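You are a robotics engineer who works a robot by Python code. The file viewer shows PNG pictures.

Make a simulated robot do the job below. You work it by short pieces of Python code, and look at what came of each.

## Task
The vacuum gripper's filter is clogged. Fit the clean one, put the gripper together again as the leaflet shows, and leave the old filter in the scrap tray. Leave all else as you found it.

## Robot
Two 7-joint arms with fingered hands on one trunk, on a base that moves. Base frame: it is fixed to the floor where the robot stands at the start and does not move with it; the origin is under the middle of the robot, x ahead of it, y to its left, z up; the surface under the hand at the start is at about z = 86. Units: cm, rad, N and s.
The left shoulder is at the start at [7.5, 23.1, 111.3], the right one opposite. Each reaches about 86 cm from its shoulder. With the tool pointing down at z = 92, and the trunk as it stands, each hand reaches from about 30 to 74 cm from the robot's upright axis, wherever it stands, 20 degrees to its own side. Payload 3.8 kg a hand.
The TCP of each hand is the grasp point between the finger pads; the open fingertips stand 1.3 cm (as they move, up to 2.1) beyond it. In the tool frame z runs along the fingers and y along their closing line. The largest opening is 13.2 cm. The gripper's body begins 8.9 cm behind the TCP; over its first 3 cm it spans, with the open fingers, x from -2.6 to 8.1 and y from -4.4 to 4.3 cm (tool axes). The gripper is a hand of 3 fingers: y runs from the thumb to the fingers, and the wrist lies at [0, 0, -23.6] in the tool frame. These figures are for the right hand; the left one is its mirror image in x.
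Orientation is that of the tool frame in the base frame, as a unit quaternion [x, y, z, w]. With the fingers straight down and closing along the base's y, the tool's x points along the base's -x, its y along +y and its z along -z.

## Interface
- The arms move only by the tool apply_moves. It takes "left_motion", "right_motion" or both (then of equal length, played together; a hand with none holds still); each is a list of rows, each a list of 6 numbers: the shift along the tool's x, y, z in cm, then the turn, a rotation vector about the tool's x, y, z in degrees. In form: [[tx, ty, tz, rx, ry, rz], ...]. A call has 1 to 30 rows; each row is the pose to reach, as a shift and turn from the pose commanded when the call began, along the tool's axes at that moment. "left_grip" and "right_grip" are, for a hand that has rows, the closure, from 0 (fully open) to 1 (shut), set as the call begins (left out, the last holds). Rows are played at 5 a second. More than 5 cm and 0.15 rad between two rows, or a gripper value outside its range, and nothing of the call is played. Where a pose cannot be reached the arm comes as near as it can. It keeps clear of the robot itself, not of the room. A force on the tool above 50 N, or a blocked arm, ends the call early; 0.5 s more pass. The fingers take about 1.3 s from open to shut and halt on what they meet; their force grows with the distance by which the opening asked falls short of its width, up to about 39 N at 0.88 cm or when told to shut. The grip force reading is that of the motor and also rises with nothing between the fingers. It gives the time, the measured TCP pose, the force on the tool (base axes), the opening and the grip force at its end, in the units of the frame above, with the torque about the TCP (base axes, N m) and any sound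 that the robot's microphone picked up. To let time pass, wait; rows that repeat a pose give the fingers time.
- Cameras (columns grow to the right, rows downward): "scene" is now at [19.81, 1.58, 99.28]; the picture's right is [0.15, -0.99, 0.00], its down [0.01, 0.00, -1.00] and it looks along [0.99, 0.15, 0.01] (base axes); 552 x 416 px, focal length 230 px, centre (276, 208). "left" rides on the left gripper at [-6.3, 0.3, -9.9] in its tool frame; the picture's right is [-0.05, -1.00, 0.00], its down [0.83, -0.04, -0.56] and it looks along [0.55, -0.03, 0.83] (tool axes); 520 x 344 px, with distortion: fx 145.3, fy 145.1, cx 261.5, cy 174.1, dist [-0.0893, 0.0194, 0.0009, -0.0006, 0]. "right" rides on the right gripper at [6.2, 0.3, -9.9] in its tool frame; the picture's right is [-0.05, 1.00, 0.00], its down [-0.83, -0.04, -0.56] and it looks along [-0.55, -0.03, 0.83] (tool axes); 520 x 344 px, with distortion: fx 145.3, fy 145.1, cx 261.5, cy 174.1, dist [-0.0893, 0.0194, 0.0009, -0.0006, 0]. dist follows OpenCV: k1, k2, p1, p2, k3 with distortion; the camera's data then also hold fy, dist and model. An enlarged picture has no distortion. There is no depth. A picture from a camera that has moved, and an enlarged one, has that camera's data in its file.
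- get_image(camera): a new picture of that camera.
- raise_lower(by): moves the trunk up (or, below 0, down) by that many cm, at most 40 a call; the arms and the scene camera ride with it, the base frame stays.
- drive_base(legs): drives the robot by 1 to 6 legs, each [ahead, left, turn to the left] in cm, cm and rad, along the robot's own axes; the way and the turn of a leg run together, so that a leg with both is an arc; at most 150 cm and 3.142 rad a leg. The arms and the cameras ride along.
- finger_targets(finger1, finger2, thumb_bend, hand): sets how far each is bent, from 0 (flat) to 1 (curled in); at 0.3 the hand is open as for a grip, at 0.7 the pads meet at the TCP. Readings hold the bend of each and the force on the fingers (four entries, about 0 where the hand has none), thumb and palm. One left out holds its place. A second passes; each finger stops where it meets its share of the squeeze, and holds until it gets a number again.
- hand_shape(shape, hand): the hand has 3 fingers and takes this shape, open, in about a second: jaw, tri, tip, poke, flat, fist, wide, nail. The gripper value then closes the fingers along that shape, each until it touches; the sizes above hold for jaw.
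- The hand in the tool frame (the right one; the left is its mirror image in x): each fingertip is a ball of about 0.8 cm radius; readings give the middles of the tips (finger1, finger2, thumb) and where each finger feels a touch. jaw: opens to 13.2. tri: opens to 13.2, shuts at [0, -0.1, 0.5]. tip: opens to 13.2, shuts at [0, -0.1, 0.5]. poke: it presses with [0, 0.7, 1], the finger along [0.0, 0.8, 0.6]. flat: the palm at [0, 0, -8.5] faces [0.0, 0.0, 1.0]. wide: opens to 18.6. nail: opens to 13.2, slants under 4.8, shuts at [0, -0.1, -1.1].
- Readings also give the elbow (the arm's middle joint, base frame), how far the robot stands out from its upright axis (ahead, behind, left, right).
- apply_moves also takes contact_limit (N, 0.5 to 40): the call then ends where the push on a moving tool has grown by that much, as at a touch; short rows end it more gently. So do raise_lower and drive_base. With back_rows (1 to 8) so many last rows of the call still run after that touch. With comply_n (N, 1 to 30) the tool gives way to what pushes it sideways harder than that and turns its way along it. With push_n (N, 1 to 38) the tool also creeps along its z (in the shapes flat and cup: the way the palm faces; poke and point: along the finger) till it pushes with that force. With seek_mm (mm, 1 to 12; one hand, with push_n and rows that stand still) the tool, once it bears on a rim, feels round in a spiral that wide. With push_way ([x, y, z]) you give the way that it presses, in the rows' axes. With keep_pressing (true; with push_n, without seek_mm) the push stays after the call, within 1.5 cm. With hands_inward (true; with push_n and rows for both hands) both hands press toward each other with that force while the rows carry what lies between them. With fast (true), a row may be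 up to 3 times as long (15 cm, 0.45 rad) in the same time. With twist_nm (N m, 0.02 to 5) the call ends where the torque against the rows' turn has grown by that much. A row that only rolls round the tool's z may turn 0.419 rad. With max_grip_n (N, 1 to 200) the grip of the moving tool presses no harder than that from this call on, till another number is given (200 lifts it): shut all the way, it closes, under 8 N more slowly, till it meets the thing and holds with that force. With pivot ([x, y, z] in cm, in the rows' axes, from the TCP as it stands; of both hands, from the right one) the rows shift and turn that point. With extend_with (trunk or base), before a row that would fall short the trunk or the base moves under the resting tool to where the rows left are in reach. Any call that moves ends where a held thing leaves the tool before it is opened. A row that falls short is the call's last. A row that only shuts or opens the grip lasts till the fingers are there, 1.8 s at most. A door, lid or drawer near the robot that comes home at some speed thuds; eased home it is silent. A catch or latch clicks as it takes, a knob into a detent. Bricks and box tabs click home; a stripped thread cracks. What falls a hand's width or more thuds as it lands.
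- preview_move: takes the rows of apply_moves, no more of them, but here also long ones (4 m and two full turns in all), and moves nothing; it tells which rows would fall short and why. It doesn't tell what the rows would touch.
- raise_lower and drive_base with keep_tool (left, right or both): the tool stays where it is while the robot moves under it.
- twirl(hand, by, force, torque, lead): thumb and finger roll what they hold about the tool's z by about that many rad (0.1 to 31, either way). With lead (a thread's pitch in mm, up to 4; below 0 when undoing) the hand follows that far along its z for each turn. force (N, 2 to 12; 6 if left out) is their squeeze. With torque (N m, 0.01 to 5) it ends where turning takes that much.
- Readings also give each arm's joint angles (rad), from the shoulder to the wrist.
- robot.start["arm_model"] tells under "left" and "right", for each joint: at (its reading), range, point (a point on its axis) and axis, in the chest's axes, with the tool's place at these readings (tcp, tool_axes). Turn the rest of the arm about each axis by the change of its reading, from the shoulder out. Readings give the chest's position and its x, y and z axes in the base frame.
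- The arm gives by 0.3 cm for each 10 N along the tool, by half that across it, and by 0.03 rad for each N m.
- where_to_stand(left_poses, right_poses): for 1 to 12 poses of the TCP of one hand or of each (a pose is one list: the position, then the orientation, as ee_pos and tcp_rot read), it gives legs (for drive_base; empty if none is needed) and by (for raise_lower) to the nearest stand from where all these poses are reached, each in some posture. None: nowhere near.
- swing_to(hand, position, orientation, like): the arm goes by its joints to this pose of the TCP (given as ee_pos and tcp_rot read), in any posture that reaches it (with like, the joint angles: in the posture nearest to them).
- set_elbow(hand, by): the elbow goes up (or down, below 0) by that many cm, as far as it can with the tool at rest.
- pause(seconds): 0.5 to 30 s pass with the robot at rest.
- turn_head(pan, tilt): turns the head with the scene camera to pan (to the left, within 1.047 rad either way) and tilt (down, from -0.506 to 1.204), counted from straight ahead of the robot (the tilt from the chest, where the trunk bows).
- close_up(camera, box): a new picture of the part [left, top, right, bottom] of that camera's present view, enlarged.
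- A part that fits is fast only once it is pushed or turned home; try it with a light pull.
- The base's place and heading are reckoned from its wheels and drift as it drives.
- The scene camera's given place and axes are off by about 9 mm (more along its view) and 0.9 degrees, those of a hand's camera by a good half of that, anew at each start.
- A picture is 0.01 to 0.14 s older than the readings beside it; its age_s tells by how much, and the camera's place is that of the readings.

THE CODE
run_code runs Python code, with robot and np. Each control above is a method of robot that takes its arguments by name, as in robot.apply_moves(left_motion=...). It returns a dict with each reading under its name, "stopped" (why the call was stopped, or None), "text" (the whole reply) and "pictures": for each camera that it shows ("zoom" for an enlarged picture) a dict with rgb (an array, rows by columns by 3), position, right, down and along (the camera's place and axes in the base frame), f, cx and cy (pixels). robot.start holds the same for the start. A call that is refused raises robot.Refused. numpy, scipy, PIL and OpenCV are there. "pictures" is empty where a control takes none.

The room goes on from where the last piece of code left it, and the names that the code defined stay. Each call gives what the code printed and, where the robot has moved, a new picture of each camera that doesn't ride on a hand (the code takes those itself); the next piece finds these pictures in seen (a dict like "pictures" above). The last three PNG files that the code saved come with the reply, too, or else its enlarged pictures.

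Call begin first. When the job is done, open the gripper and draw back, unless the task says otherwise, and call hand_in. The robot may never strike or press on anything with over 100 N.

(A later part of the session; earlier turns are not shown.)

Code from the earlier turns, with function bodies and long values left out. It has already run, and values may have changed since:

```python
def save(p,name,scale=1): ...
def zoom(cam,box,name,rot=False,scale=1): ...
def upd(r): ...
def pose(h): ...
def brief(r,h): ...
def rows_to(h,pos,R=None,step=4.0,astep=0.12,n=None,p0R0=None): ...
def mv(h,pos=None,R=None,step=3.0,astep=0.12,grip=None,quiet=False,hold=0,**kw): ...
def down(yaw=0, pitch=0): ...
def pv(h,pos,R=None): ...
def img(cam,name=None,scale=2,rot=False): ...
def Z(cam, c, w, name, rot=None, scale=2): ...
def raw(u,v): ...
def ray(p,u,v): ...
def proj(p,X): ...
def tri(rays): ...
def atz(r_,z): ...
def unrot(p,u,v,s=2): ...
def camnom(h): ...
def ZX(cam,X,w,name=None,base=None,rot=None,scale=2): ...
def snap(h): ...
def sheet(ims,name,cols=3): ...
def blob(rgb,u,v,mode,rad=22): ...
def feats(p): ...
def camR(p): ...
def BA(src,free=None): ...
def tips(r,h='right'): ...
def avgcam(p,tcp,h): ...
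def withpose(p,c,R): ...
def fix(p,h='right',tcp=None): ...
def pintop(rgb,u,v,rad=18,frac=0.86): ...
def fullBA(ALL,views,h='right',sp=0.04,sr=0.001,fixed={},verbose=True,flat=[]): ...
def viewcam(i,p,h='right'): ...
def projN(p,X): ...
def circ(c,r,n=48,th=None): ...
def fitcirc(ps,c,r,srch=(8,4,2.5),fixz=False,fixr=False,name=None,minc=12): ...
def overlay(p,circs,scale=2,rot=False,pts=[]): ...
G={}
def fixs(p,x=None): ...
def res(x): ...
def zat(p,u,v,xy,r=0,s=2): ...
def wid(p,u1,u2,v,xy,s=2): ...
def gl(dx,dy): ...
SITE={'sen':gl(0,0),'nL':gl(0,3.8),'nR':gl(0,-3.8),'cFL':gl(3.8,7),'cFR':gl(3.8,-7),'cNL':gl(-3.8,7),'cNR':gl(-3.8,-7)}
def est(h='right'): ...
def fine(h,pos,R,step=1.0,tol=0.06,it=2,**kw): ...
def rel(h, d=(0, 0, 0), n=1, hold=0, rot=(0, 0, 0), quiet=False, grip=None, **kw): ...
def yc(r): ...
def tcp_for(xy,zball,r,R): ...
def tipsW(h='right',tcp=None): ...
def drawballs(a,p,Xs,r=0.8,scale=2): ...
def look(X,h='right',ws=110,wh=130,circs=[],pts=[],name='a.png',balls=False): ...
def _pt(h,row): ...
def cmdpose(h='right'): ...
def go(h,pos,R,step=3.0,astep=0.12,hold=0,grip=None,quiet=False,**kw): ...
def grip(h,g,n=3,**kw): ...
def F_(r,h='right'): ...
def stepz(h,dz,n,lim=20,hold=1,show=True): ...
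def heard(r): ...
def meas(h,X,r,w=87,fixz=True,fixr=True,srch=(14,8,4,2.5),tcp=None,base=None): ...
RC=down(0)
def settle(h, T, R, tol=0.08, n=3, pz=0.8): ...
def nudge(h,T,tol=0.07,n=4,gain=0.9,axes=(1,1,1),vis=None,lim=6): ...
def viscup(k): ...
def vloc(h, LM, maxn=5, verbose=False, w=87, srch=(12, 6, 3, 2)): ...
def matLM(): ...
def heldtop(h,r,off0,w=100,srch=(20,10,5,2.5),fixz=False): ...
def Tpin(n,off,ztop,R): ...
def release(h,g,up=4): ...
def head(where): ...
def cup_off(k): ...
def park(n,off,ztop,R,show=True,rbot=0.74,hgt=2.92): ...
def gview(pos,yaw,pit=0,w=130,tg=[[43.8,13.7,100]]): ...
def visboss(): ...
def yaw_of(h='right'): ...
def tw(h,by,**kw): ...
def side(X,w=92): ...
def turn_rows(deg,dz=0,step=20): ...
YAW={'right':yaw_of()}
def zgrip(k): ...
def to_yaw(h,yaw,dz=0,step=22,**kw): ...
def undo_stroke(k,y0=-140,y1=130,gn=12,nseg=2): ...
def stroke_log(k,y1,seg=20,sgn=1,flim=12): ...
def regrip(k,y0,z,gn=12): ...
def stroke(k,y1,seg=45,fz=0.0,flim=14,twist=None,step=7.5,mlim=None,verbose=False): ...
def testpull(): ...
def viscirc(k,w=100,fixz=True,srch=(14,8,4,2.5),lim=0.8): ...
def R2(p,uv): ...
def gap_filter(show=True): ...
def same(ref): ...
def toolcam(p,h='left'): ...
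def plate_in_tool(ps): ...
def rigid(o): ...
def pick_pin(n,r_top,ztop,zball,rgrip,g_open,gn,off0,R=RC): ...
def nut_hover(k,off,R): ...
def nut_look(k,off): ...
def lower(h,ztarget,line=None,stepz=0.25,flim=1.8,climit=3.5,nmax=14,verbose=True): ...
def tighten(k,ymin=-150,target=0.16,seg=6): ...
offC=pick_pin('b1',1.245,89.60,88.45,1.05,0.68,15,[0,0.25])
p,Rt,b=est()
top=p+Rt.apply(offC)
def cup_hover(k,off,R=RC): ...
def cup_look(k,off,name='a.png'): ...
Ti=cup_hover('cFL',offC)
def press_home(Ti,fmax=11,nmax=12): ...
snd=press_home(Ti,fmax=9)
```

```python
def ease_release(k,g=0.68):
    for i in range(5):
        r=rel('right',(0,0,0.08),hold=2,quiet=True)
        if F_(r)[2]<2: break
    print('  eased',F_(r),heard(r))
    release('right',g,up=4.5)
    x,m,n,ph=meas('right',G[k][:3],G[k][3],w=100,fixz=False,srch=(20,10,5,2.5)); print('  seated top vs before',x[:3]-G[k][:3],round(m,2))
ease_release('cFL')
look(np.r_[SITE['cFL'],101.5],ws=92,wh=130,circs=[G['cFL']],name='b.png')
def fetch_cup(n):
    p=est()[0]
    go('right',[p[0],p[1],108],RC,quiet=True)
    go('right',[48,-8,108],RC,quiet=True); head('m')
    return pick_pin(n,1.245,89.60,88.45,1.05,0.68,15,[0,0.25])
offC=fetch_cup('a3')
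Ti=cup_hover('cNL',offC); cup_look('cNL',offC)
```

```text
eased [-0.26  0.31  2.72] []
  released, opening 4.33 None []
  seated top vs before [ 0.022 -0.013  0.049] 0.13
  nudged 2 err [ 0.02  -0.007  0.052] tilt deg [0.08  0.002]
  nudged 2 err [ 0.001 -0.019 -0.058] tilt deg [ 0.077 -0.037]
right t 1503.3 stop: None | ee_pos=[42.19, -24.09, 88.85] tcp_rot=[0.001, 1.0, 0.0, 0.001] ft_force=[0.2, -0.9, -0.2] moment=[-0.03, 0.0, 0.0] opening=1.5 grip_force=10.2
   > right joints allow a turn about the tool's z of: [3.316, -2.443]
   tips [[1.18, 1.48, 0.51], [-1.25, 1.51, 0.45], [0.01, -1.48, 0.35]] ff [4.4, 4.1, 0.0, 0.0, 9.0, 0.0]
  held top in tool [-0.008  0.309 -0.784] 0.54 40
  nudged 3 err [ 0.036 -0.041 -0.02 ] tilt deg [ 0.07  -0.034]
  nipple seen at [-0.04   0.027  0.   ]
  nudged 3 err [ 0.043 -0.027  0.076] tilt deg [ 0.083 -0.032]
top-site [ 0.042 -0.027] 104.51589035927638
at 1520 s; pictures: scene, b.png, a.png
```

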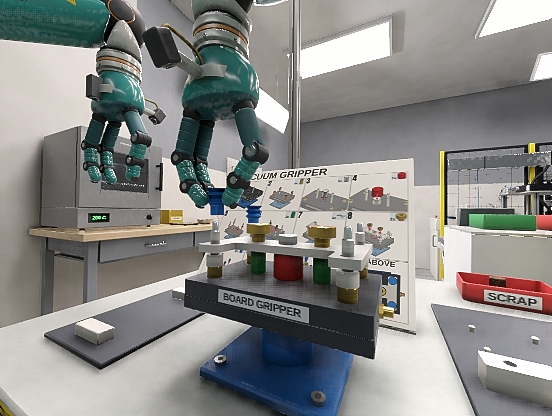

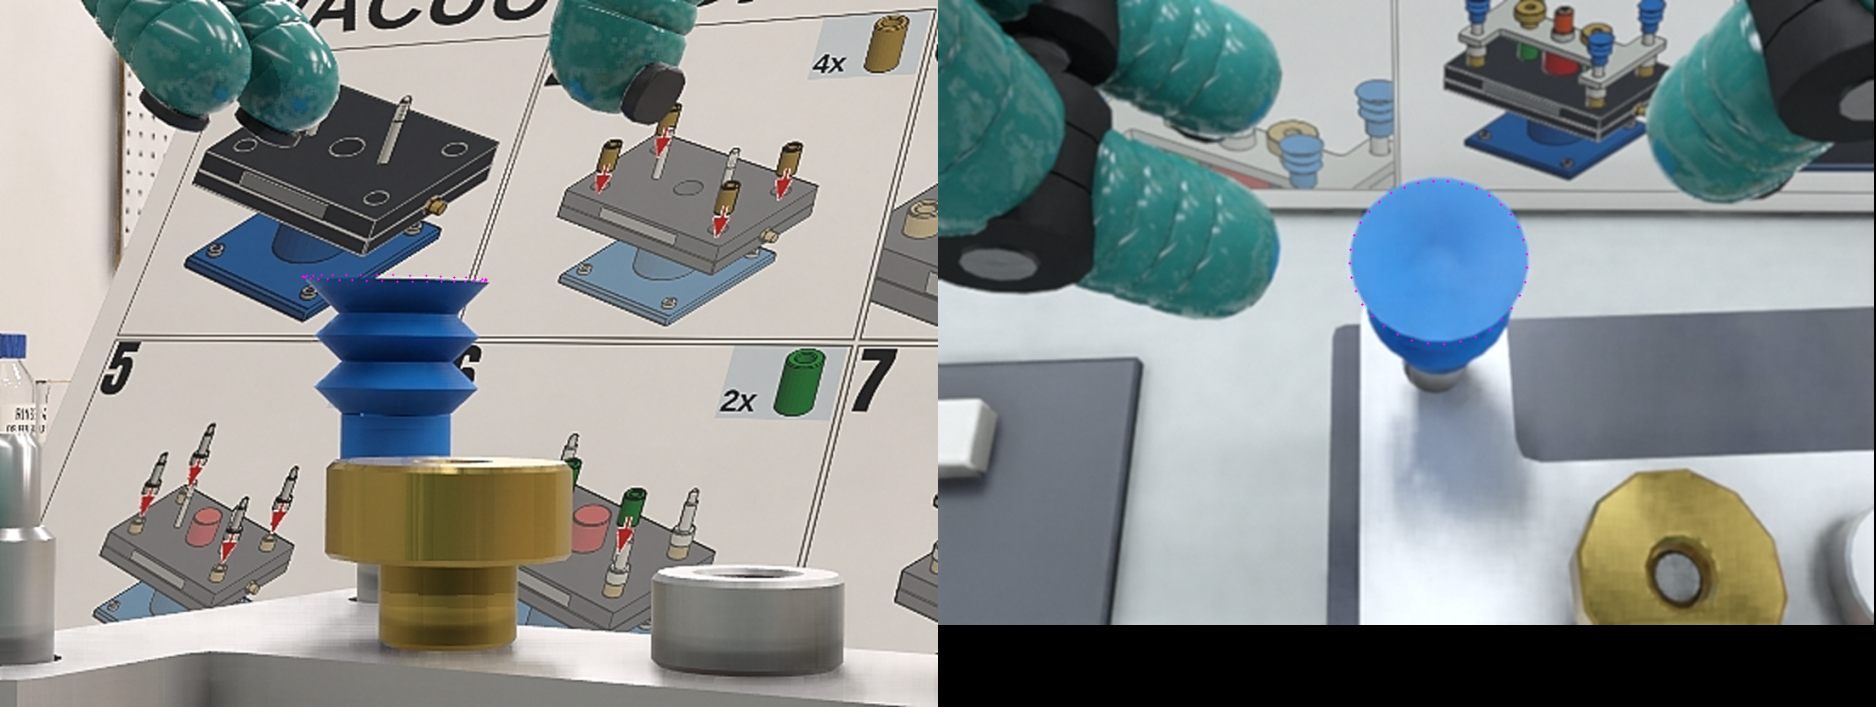

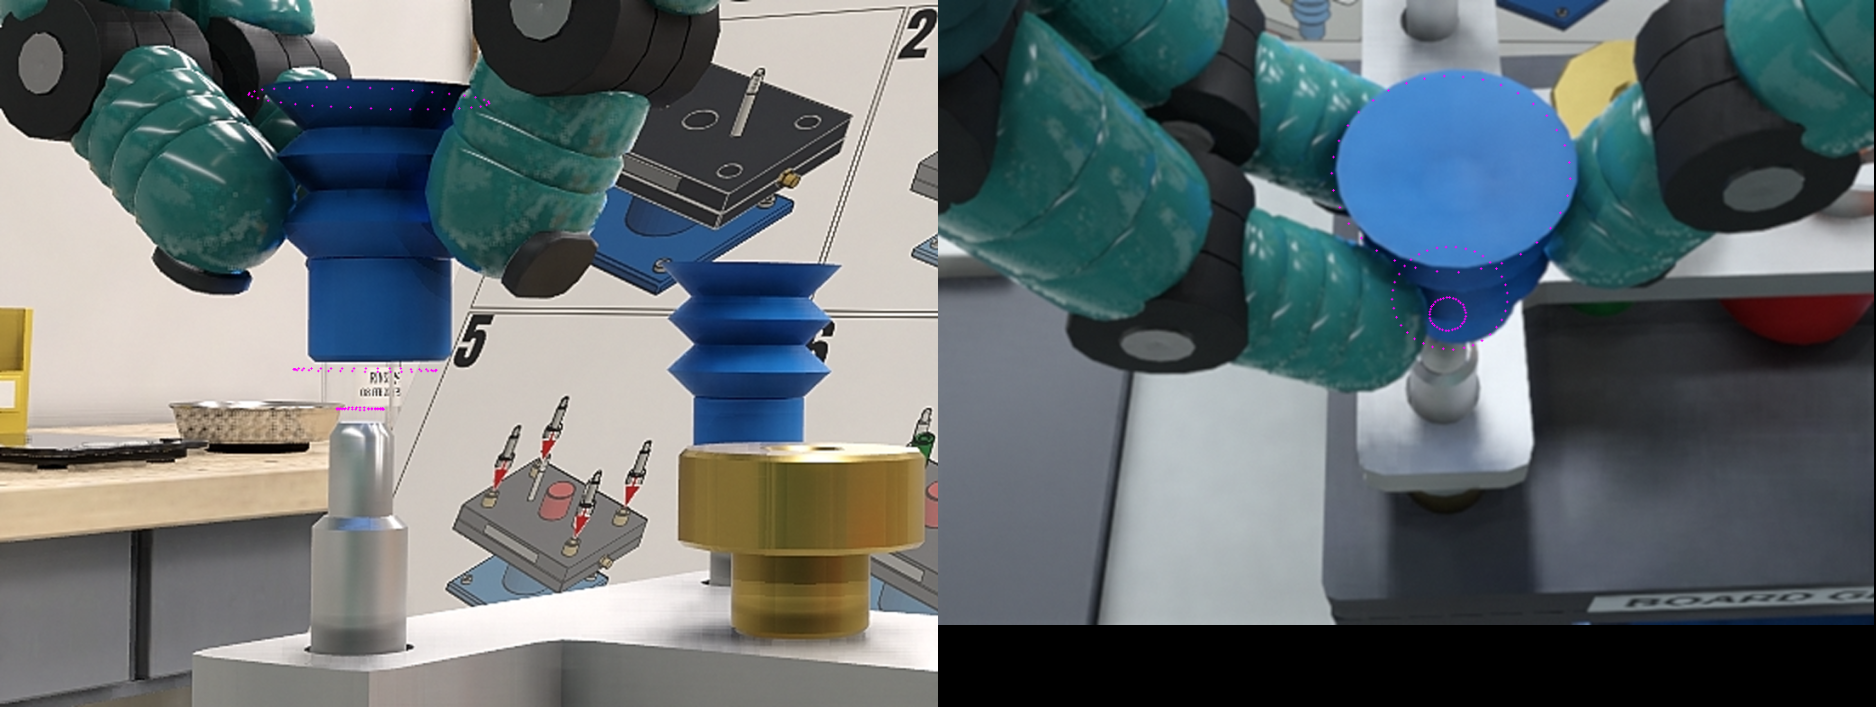

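```python
def press_home(Ti,d=(0,0),fmax=8,nmax=8):
    r=lower('right',Ti[2]-0.05,line=Ti[:2]+np.array(d),stepz=0.3,flim=1.5)
    snd=heard(r); f=F_(r)
    for i in range(nmax):
        e=np.clip(f[:2]*0.012,-0.05,0.05)*(np.abs(f[:2])>1.2)
        r=rel('right',(e[0],e[1],-0.08),hold=3,quiet=True); f=F_(r); snd+=heard(r)
        print('  press',est()[0]-Ti,f,r['right_opening'],r['right_grip_force'],heard(r))
        if f[2]>fmax or est()[0][2]>Ti[2]+0.5 and f[2]>3: break
    return snd
rel('right',(-0.13,0.12,-0.1),hold=2,quiet=True,contact_limit=3)
cup_look('cNL',offC,'b.png')
snd=press_home(Ti,d=(-0.10,0.09)); print(snd)
cup_look('cNL',offC)
```

```text
top-site [-0.097  0.091] 104.47538494701755
   [ 40.118  20.62  103.312] [-0.04 -0.04  0.26] False []
   [ 39.992  20.639 102.981] [0.29 0.45 0.3 ] False []
   [ 40.001  20.618 102.79 ] [ 0.55 -0.62 -0.13] False []
   [ 40.026  20.666 102.394] [ 0.29 -0.22 -0.03] False []
   [ 40.01   20.531 102.075] [0.18 0.24 0.52] False []
   [ 40.148  20.638 102.023] [0.41 0.31 0.69] False []
   [ 40.128  20.616 102.028] [0.13 0.1  1.41] False []
   [ 40.097  20.665 102.055] [ 0.45 -0.12  2.84] True ['heard: snap']
  press [-0.05   0.164 -0.17 ] [0.83 0.41 4.76] 1.52 15.1 []
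  press [-0.083  0.099 -0.048] [ 0.72 -0.15  5.02] 1.52 15.2 []
  press [-0.077  0.088 -0.067] [ 0.48 -0.6   6.83] 1.52 14.9 []
  press [-0.081  0.075 -0.09 ] [1.36 0.17 6.17] 1.52 14.7 []
  press [-0.062  0.069 -0.118] [1.79 0.62 7.99] 1.53 14.9 []
  press [-0.034  0.072 -0.14 ] [0.15 0.07 9.66] 1.54 14.8 []
['heard: snap']
top-site [-0.036  0.069] 102.85157049669498
at 1537 s; pictures: scene, b.png, a.png
```

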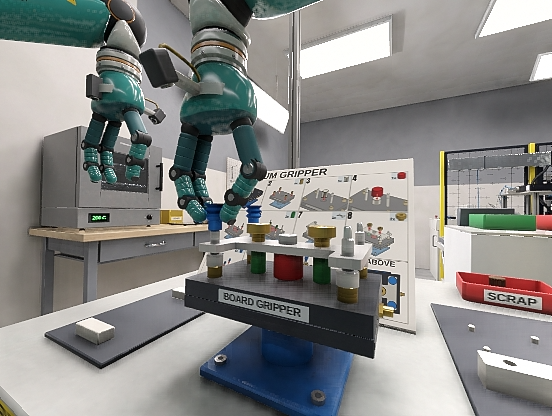

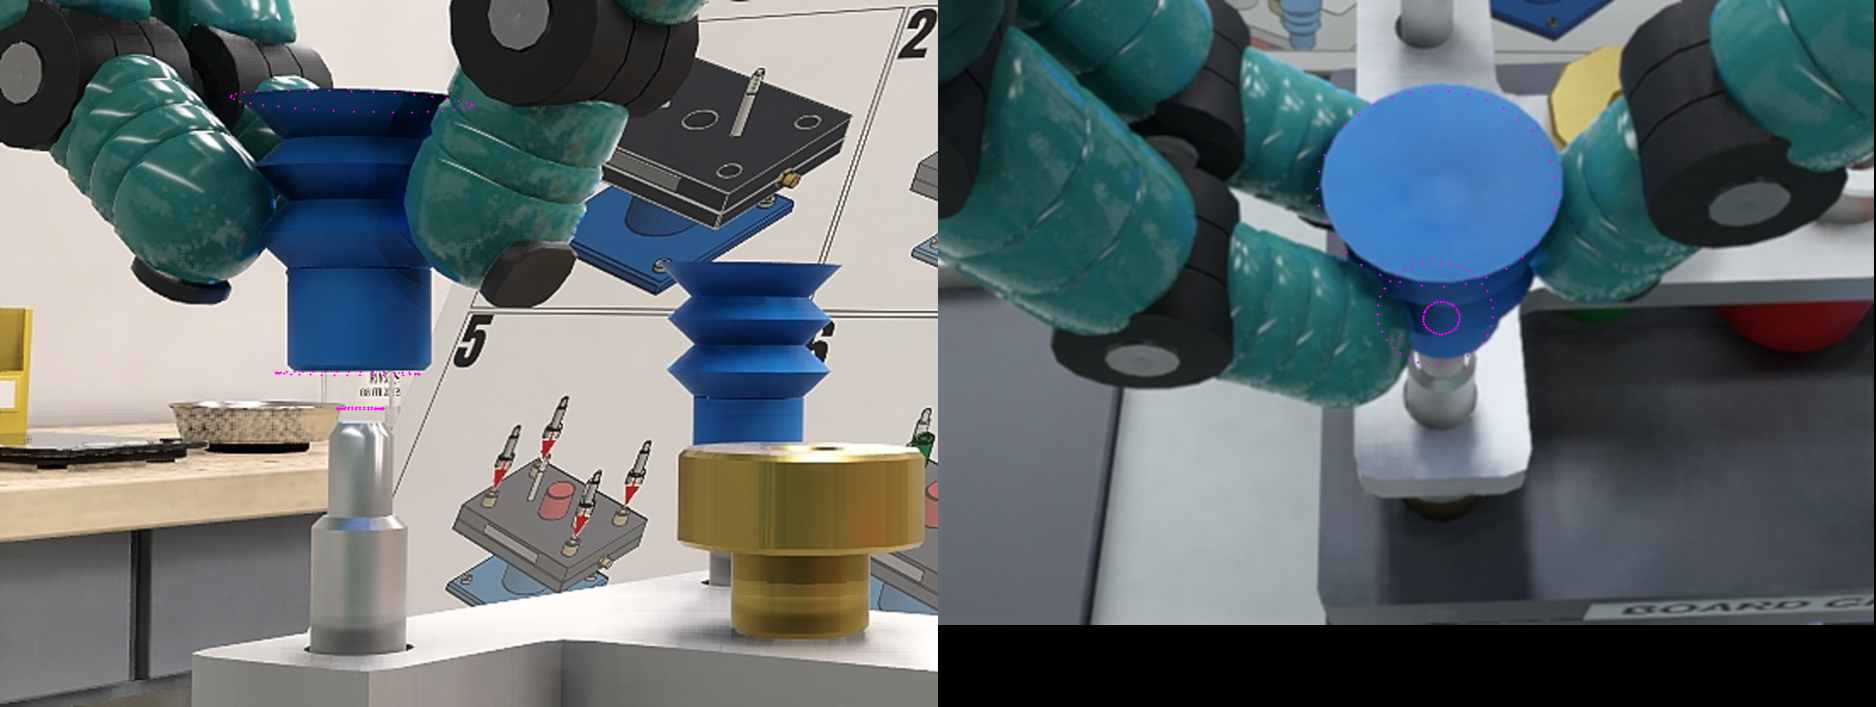

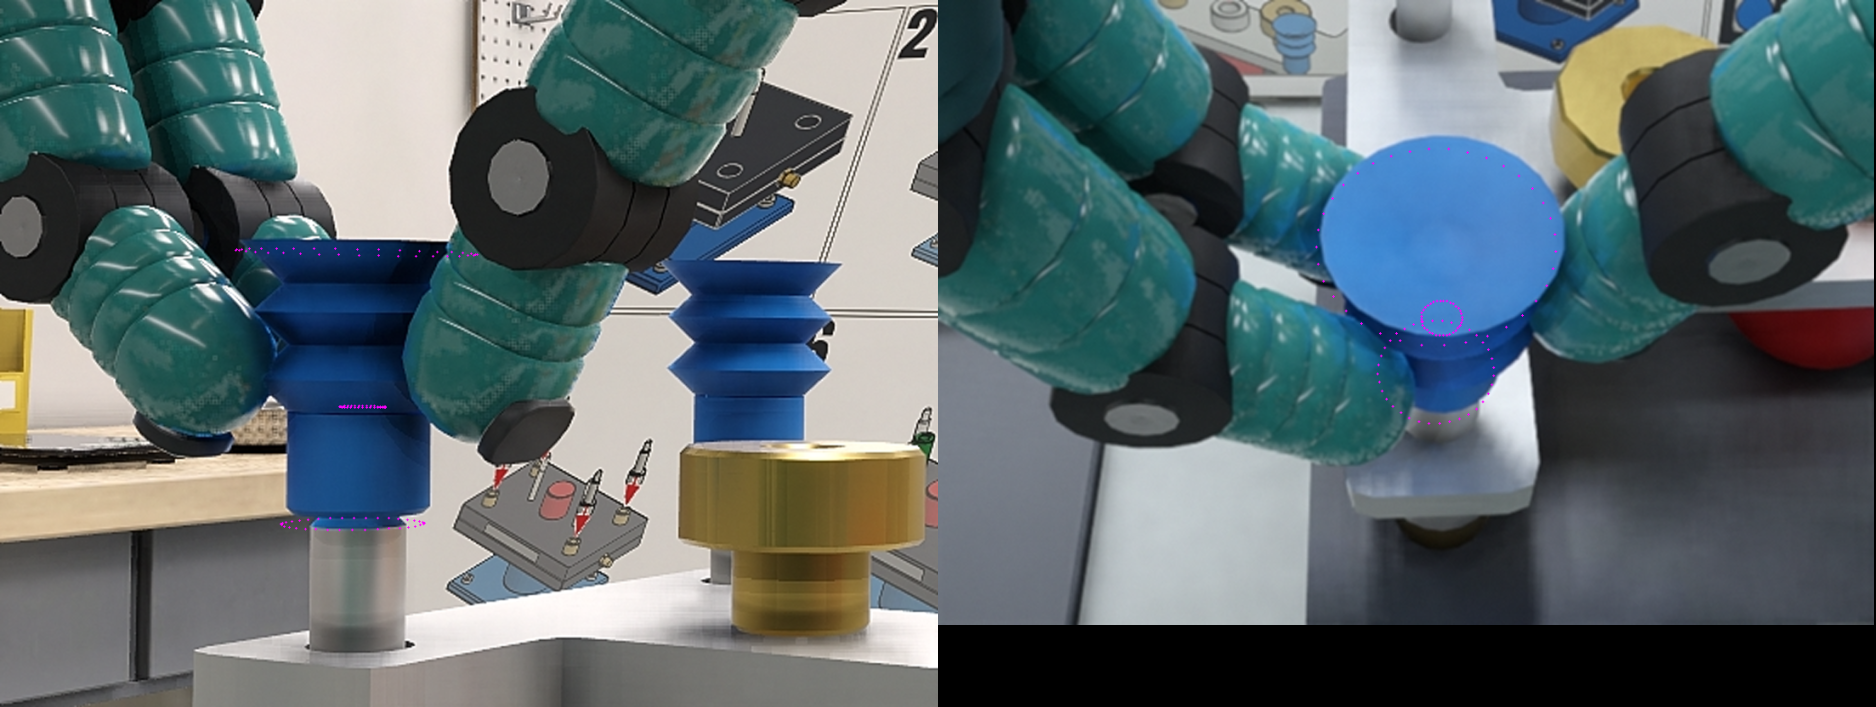

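```python
import inspect
ease_release('cNL')
```

```text
  eased [0.43 0.64 2.51] []
  released, opening 4.15 None []
  seated top vs before [-0.063  0.041  0.048] 0.25
at 1543 s; pictures: scene, 3149_zoom.png
```

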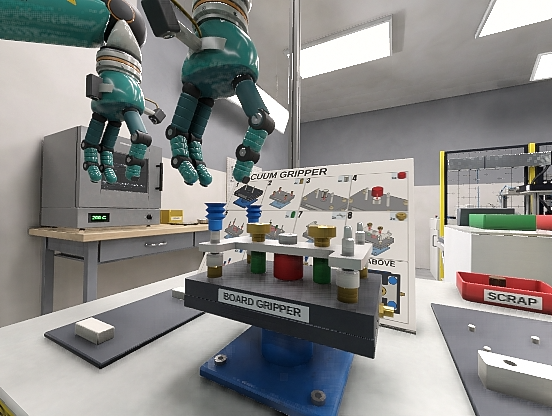

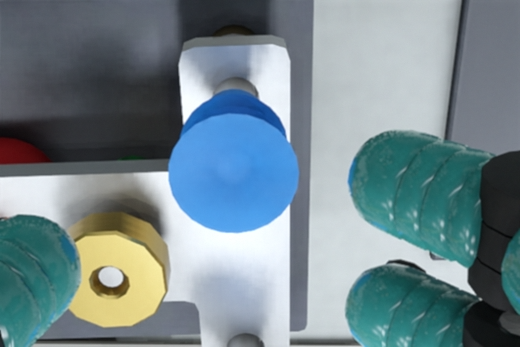

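```python
offC=fetch_cup('b3'); print(offC)
Ti=cup_hover('cFR',offC)
cup_look('cFR',offC)
```

```text
nudged 0 err [ 0.099  0.003 -0.001] tilt deg [ 0.158 -0.033]
  nudged 4 err [-0.013  0.02   0.039] tilt deg [ 0.16  -0.029]
right t 1562.8 stop: None | ee_pos=[53.22, -24.42, 88.87] tcp_rot=[0.001, 1.0, 0.0, 0.002] ft_force=[0.5, -0.3, -0.6] moment=[-0.02, -0.04, -0.04] opening=1.36 grip_force=10.2
   > right joints allow a turn about the tool's z of: [3.665, -2.269]
   tips [[1.25, 1.6, 0.56], [-1.2, 1.66, 0.53], [0.0, -1.45, 0.47]] ff [5.1, 4.3, 0.0, 0.0, 9.4, 0.0]
  held top in tool [-0.113  0.385 -0.669] 0.45 38
[-0.113  0.385 -0.669]
  nudged 3 err [ 0.126 -0.039  0.036] tilt deg [0.145 0.035]
  nipple seen at [-0.031 -0.042  0.   ]
  nudged 2 err [-0.03  -0.004  0.019] tilt deg [0.167 0.01 ]
top-site [-0.031 -0.004] 104.45925490623783
at 1578 s; pictures: scene, a.png
```

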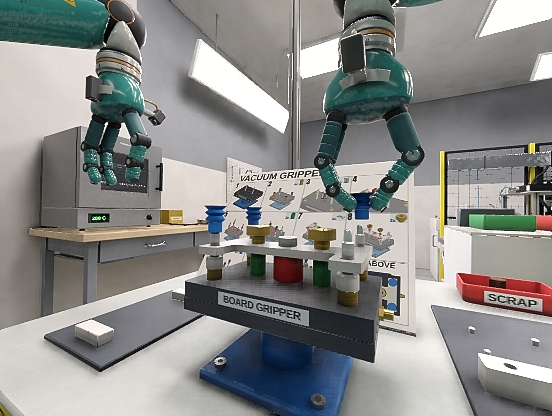

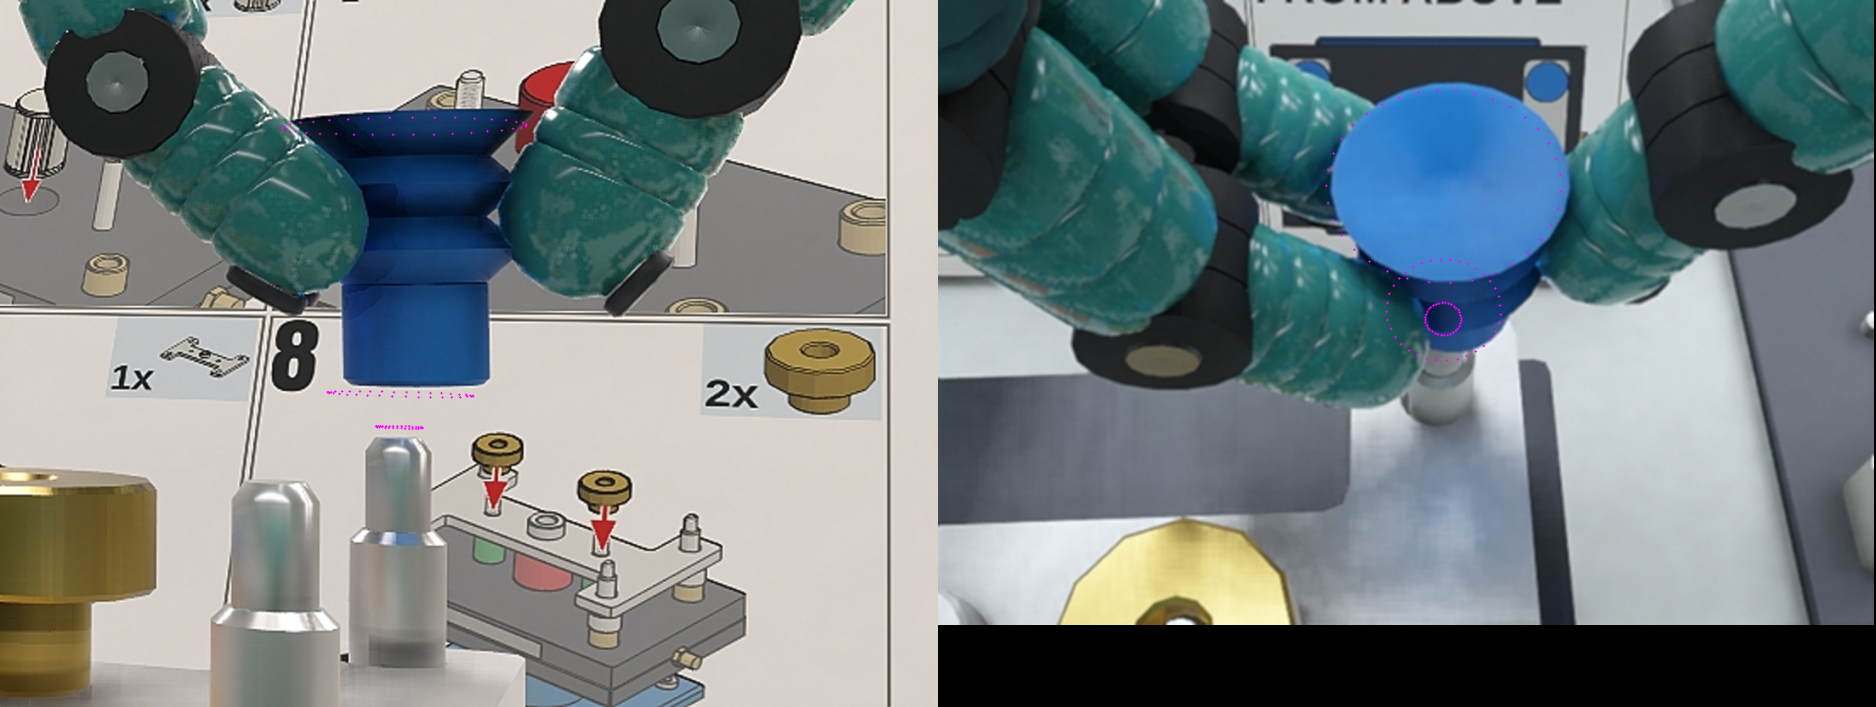

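```python
r=rel('right',(0,0.17,-0.1),hold=2,quiet=True,contact_limit=3); print(F_(r))
cup_look('cFR',offC)
```

```text
[ 0.26  0.27 -0.61]
top-site [0.048 0.091] 104.33400573771557
at 1579 s; pictures: scene, a.png
```

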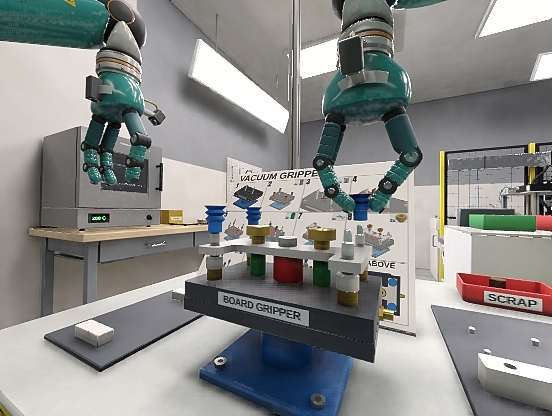

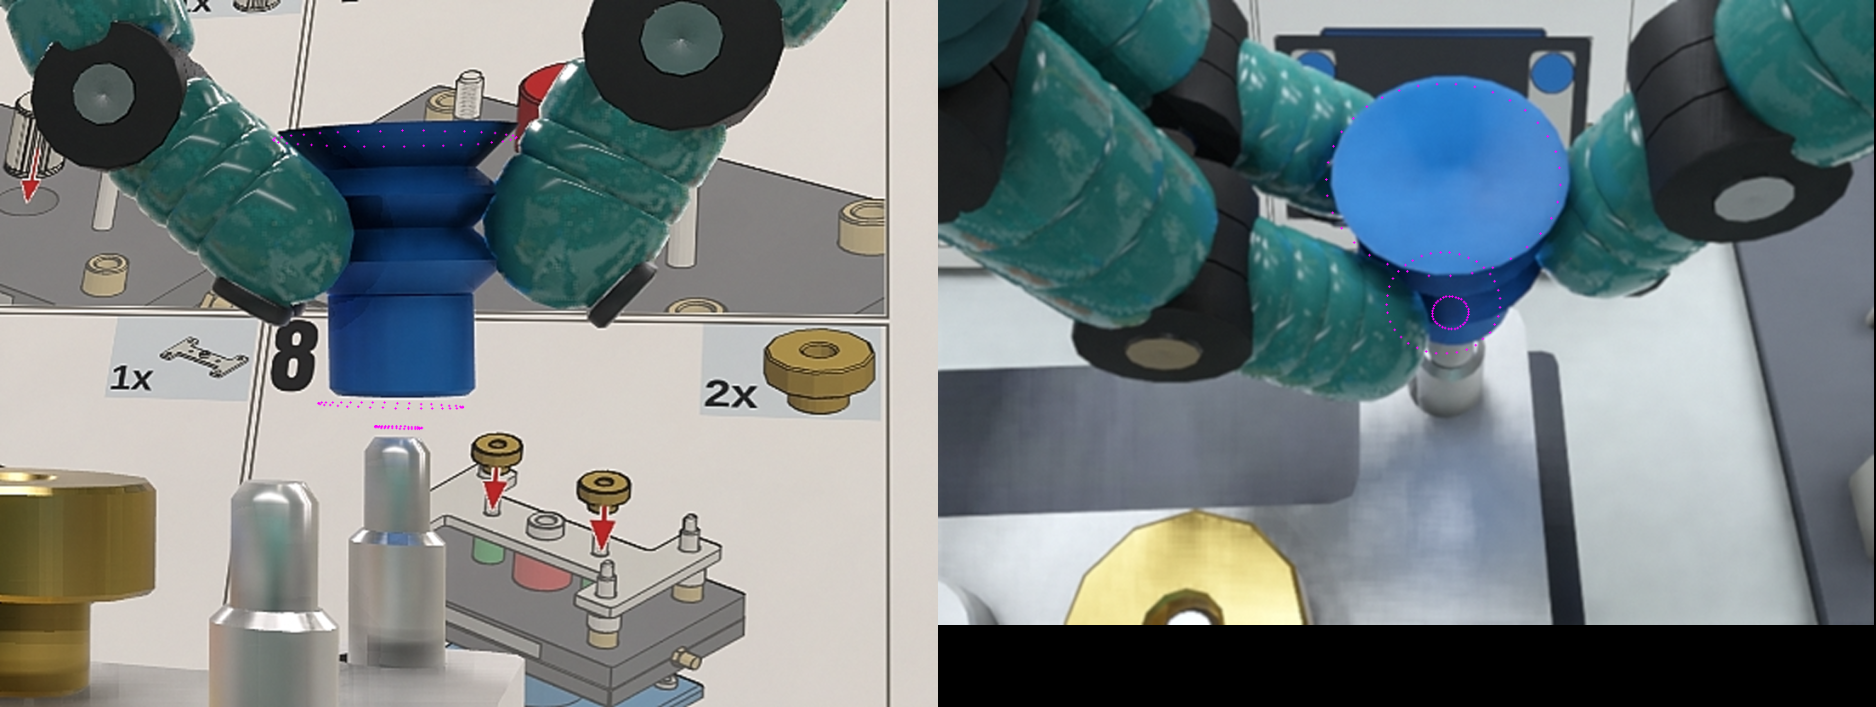

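```python
snd=press_home(Ti,d=(0.0,0.12)); print(snd)
cup_look('cFR',offC)
```

```text
[ 47.14    6.45  103.339] [-0.31  0.13  0.36] False []
   [ 47.276   6.456 103.022] [ 0.06 -0.16 -0.25] False []
   [ 47.398   6.404 102.967] [-0.35  0.57 -0.06] False []
   [ 47.3     6.457 102.454] [-0.39  0.57 -0.44] False []
   [ 47.323   6.313 102.29 ] [-0.08  0.38 -0.35] False []
   [ 47.288   6.266 102.271] [0.3  0.94 0.37] False []
   [ 47.191   6.315 102.195] [0.2  0.49 1.28] False []
   [ 47.327   6.391 102.183] [ 0.08 -0.33  3.54] True ['heard: snap']
  press [ 0.02   0.111 -0.109] [-0.72  0.    4.2 ] 1.32 15.2 []
  press [ 0.001  0.126 -0.113] [-0.05 -0.47  3.9 ] 1.32 14.9 []
  press [-0.04   0.194 -0.106] [0.02 0.28 6.  ] 1.33 15.3 []
  press [-0.066  0.148 -0.064] [0.12 0.12 7.54] 1.33 14.7 []
  press [ 0.058  0.251 -0.195] [-0.38 -0.25 10.09] 1.34 14.8 []
['heard: snap']
top-site [0.057 0.248] 102.79723628044923
at 1593 s; pictures: scene, a.png
```

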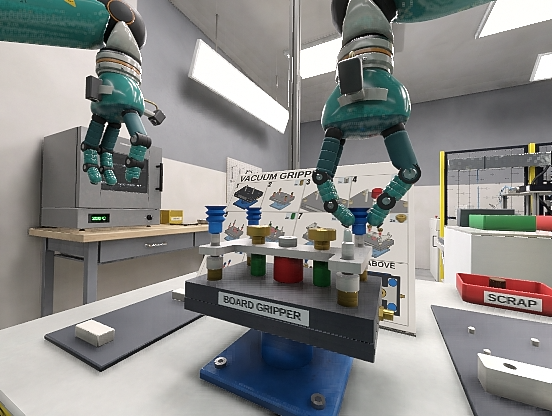

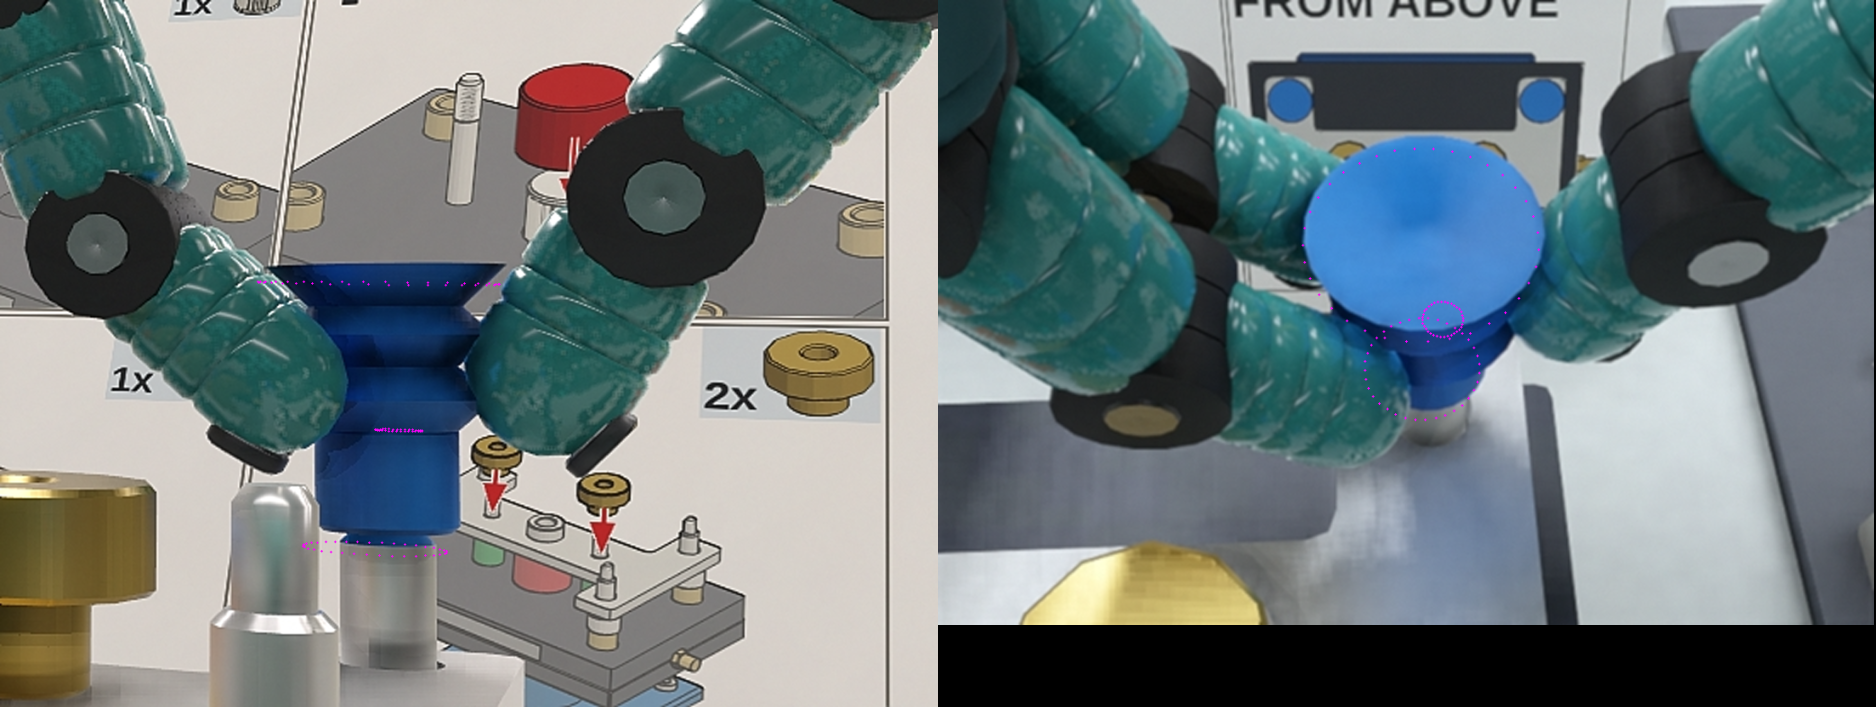

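```python
ease_release('cFR')
offC=fetch_cup('a1'); print(offC)
Ti=cup_hover('cNR',offC)
cup_look('cNR',offC)
```

```text
eased [ 0.11 -0.18  2.98] []
  released, opening 4.23 None []
  seated top vs before [ 0.115  0.043 -0.03 ] 0.25
  nudged 1 err [ 0.082 -0.042 -0.058] tilt deg [0.082 0.04 ]
  nudged 4 err [ 0.041 -0.01  -0.098] tilt deg [0.124 0.075]
right t 1617.2 stop: None | ee_pos=[42.43, -11.95, 88.81] tcp_rot=[0.0, 1.0, 0.001, 0.001] ft_force=[0.5, -0.1, 0.0] moment=[-0.03, 0.03, 0.0] opening=1.55 grip_force=11.4
   > right joints allow a turn about the tool's z of: [3.142, -2.793]
   tips [[1.25, 1.55, 0.49], [-1.2, 1.61, 0.5], [0.0, -1.44, 0.42]] ff [4.9, 3.7, 0.0, 0.0, 9.5, 0.0]
  held top in tool [-0.08   0.388 -0.799] 0.48 40
[-0.08   0.388 -0.799]
  nudged 1 err [ 0.064 -0.042 -0.063] tilt deg [0.133 0.064]
  nipple seen at [ 0.015 -0.037  0.   ]
  nudged 1 err [0.049 0.025 0.084] tilt deg [0.106 0.036]
top-site [0.048 0.024] 104.52408443403561
at 1630 s; pictures: scene, a.png
```

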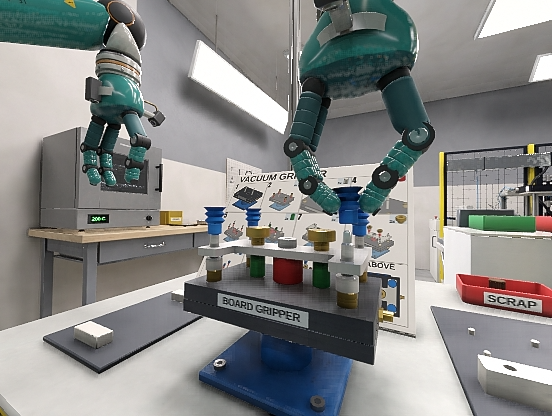

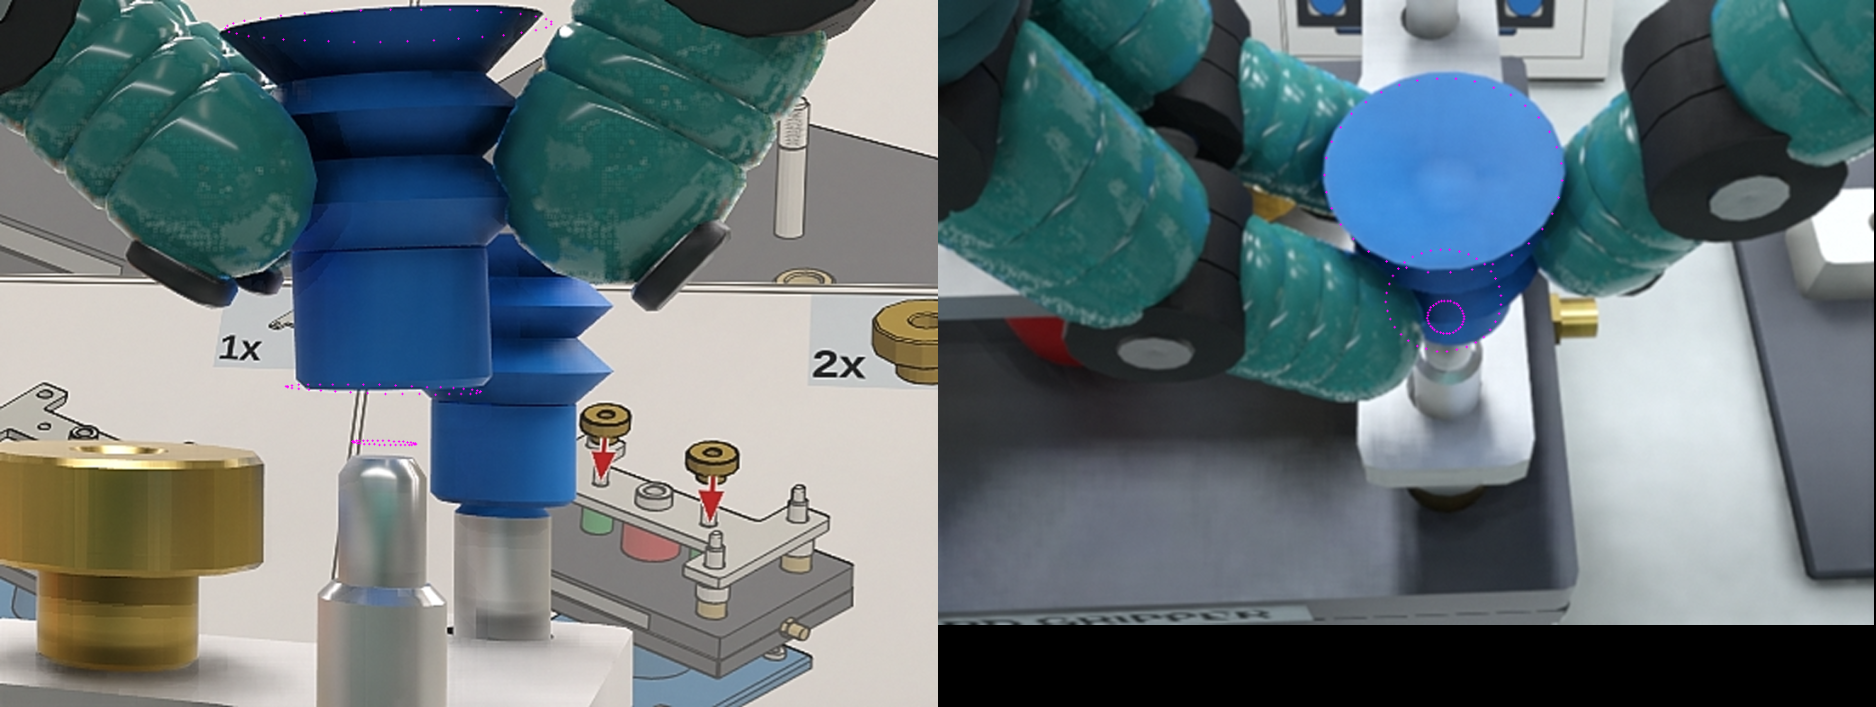

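```python
r=rel('right',(-0.02,0.08,-0.15),hold=2,quiet=True,contact_limit=3); print(F_(r))
snd=press_home(Ti,d=(0.0,0.10)); print(snd)
cup_look('cNR',offC)
```

```text
[ 0.05 -0.04 -0.16]
   [ 39.694   6.379 103.232] [-0.07  0.02  0.02] False []
   [ 39.684   6.698 102.854] [ 0.14 -0.34  0.21] False []
   [ 39.66    6.463 102.669] [ 0.56  0.16 -0.12] False []
   [ 39.868   6.461 102.256] [-0.06  0.13  0.31] False []
   [ 39.704   6.557 102.015] [-0.3 -0.1  4.1] True ['heard: snap']
  press [-0.051  0.146 -0.205] [0.14 0.1  3.6 ] 1.48 14.7 []
  press [ 0.011  0.086 -0.246] [ 0.03 -0.14  6.06] 1.49 15.1 []
  press [ 0.006  0.086 -0.245] [ 0.41 -0.24  6.4 ] 1.49 14.9 []
  press [ 0.03   0.076 -0.269] [ 0.38 -0.07  8.57] 1.47 15.2 []
['heard: snap']
top-site [0.027 0.074] 102.72275022307812
at 1641 s; pictures: scene, a.png
```

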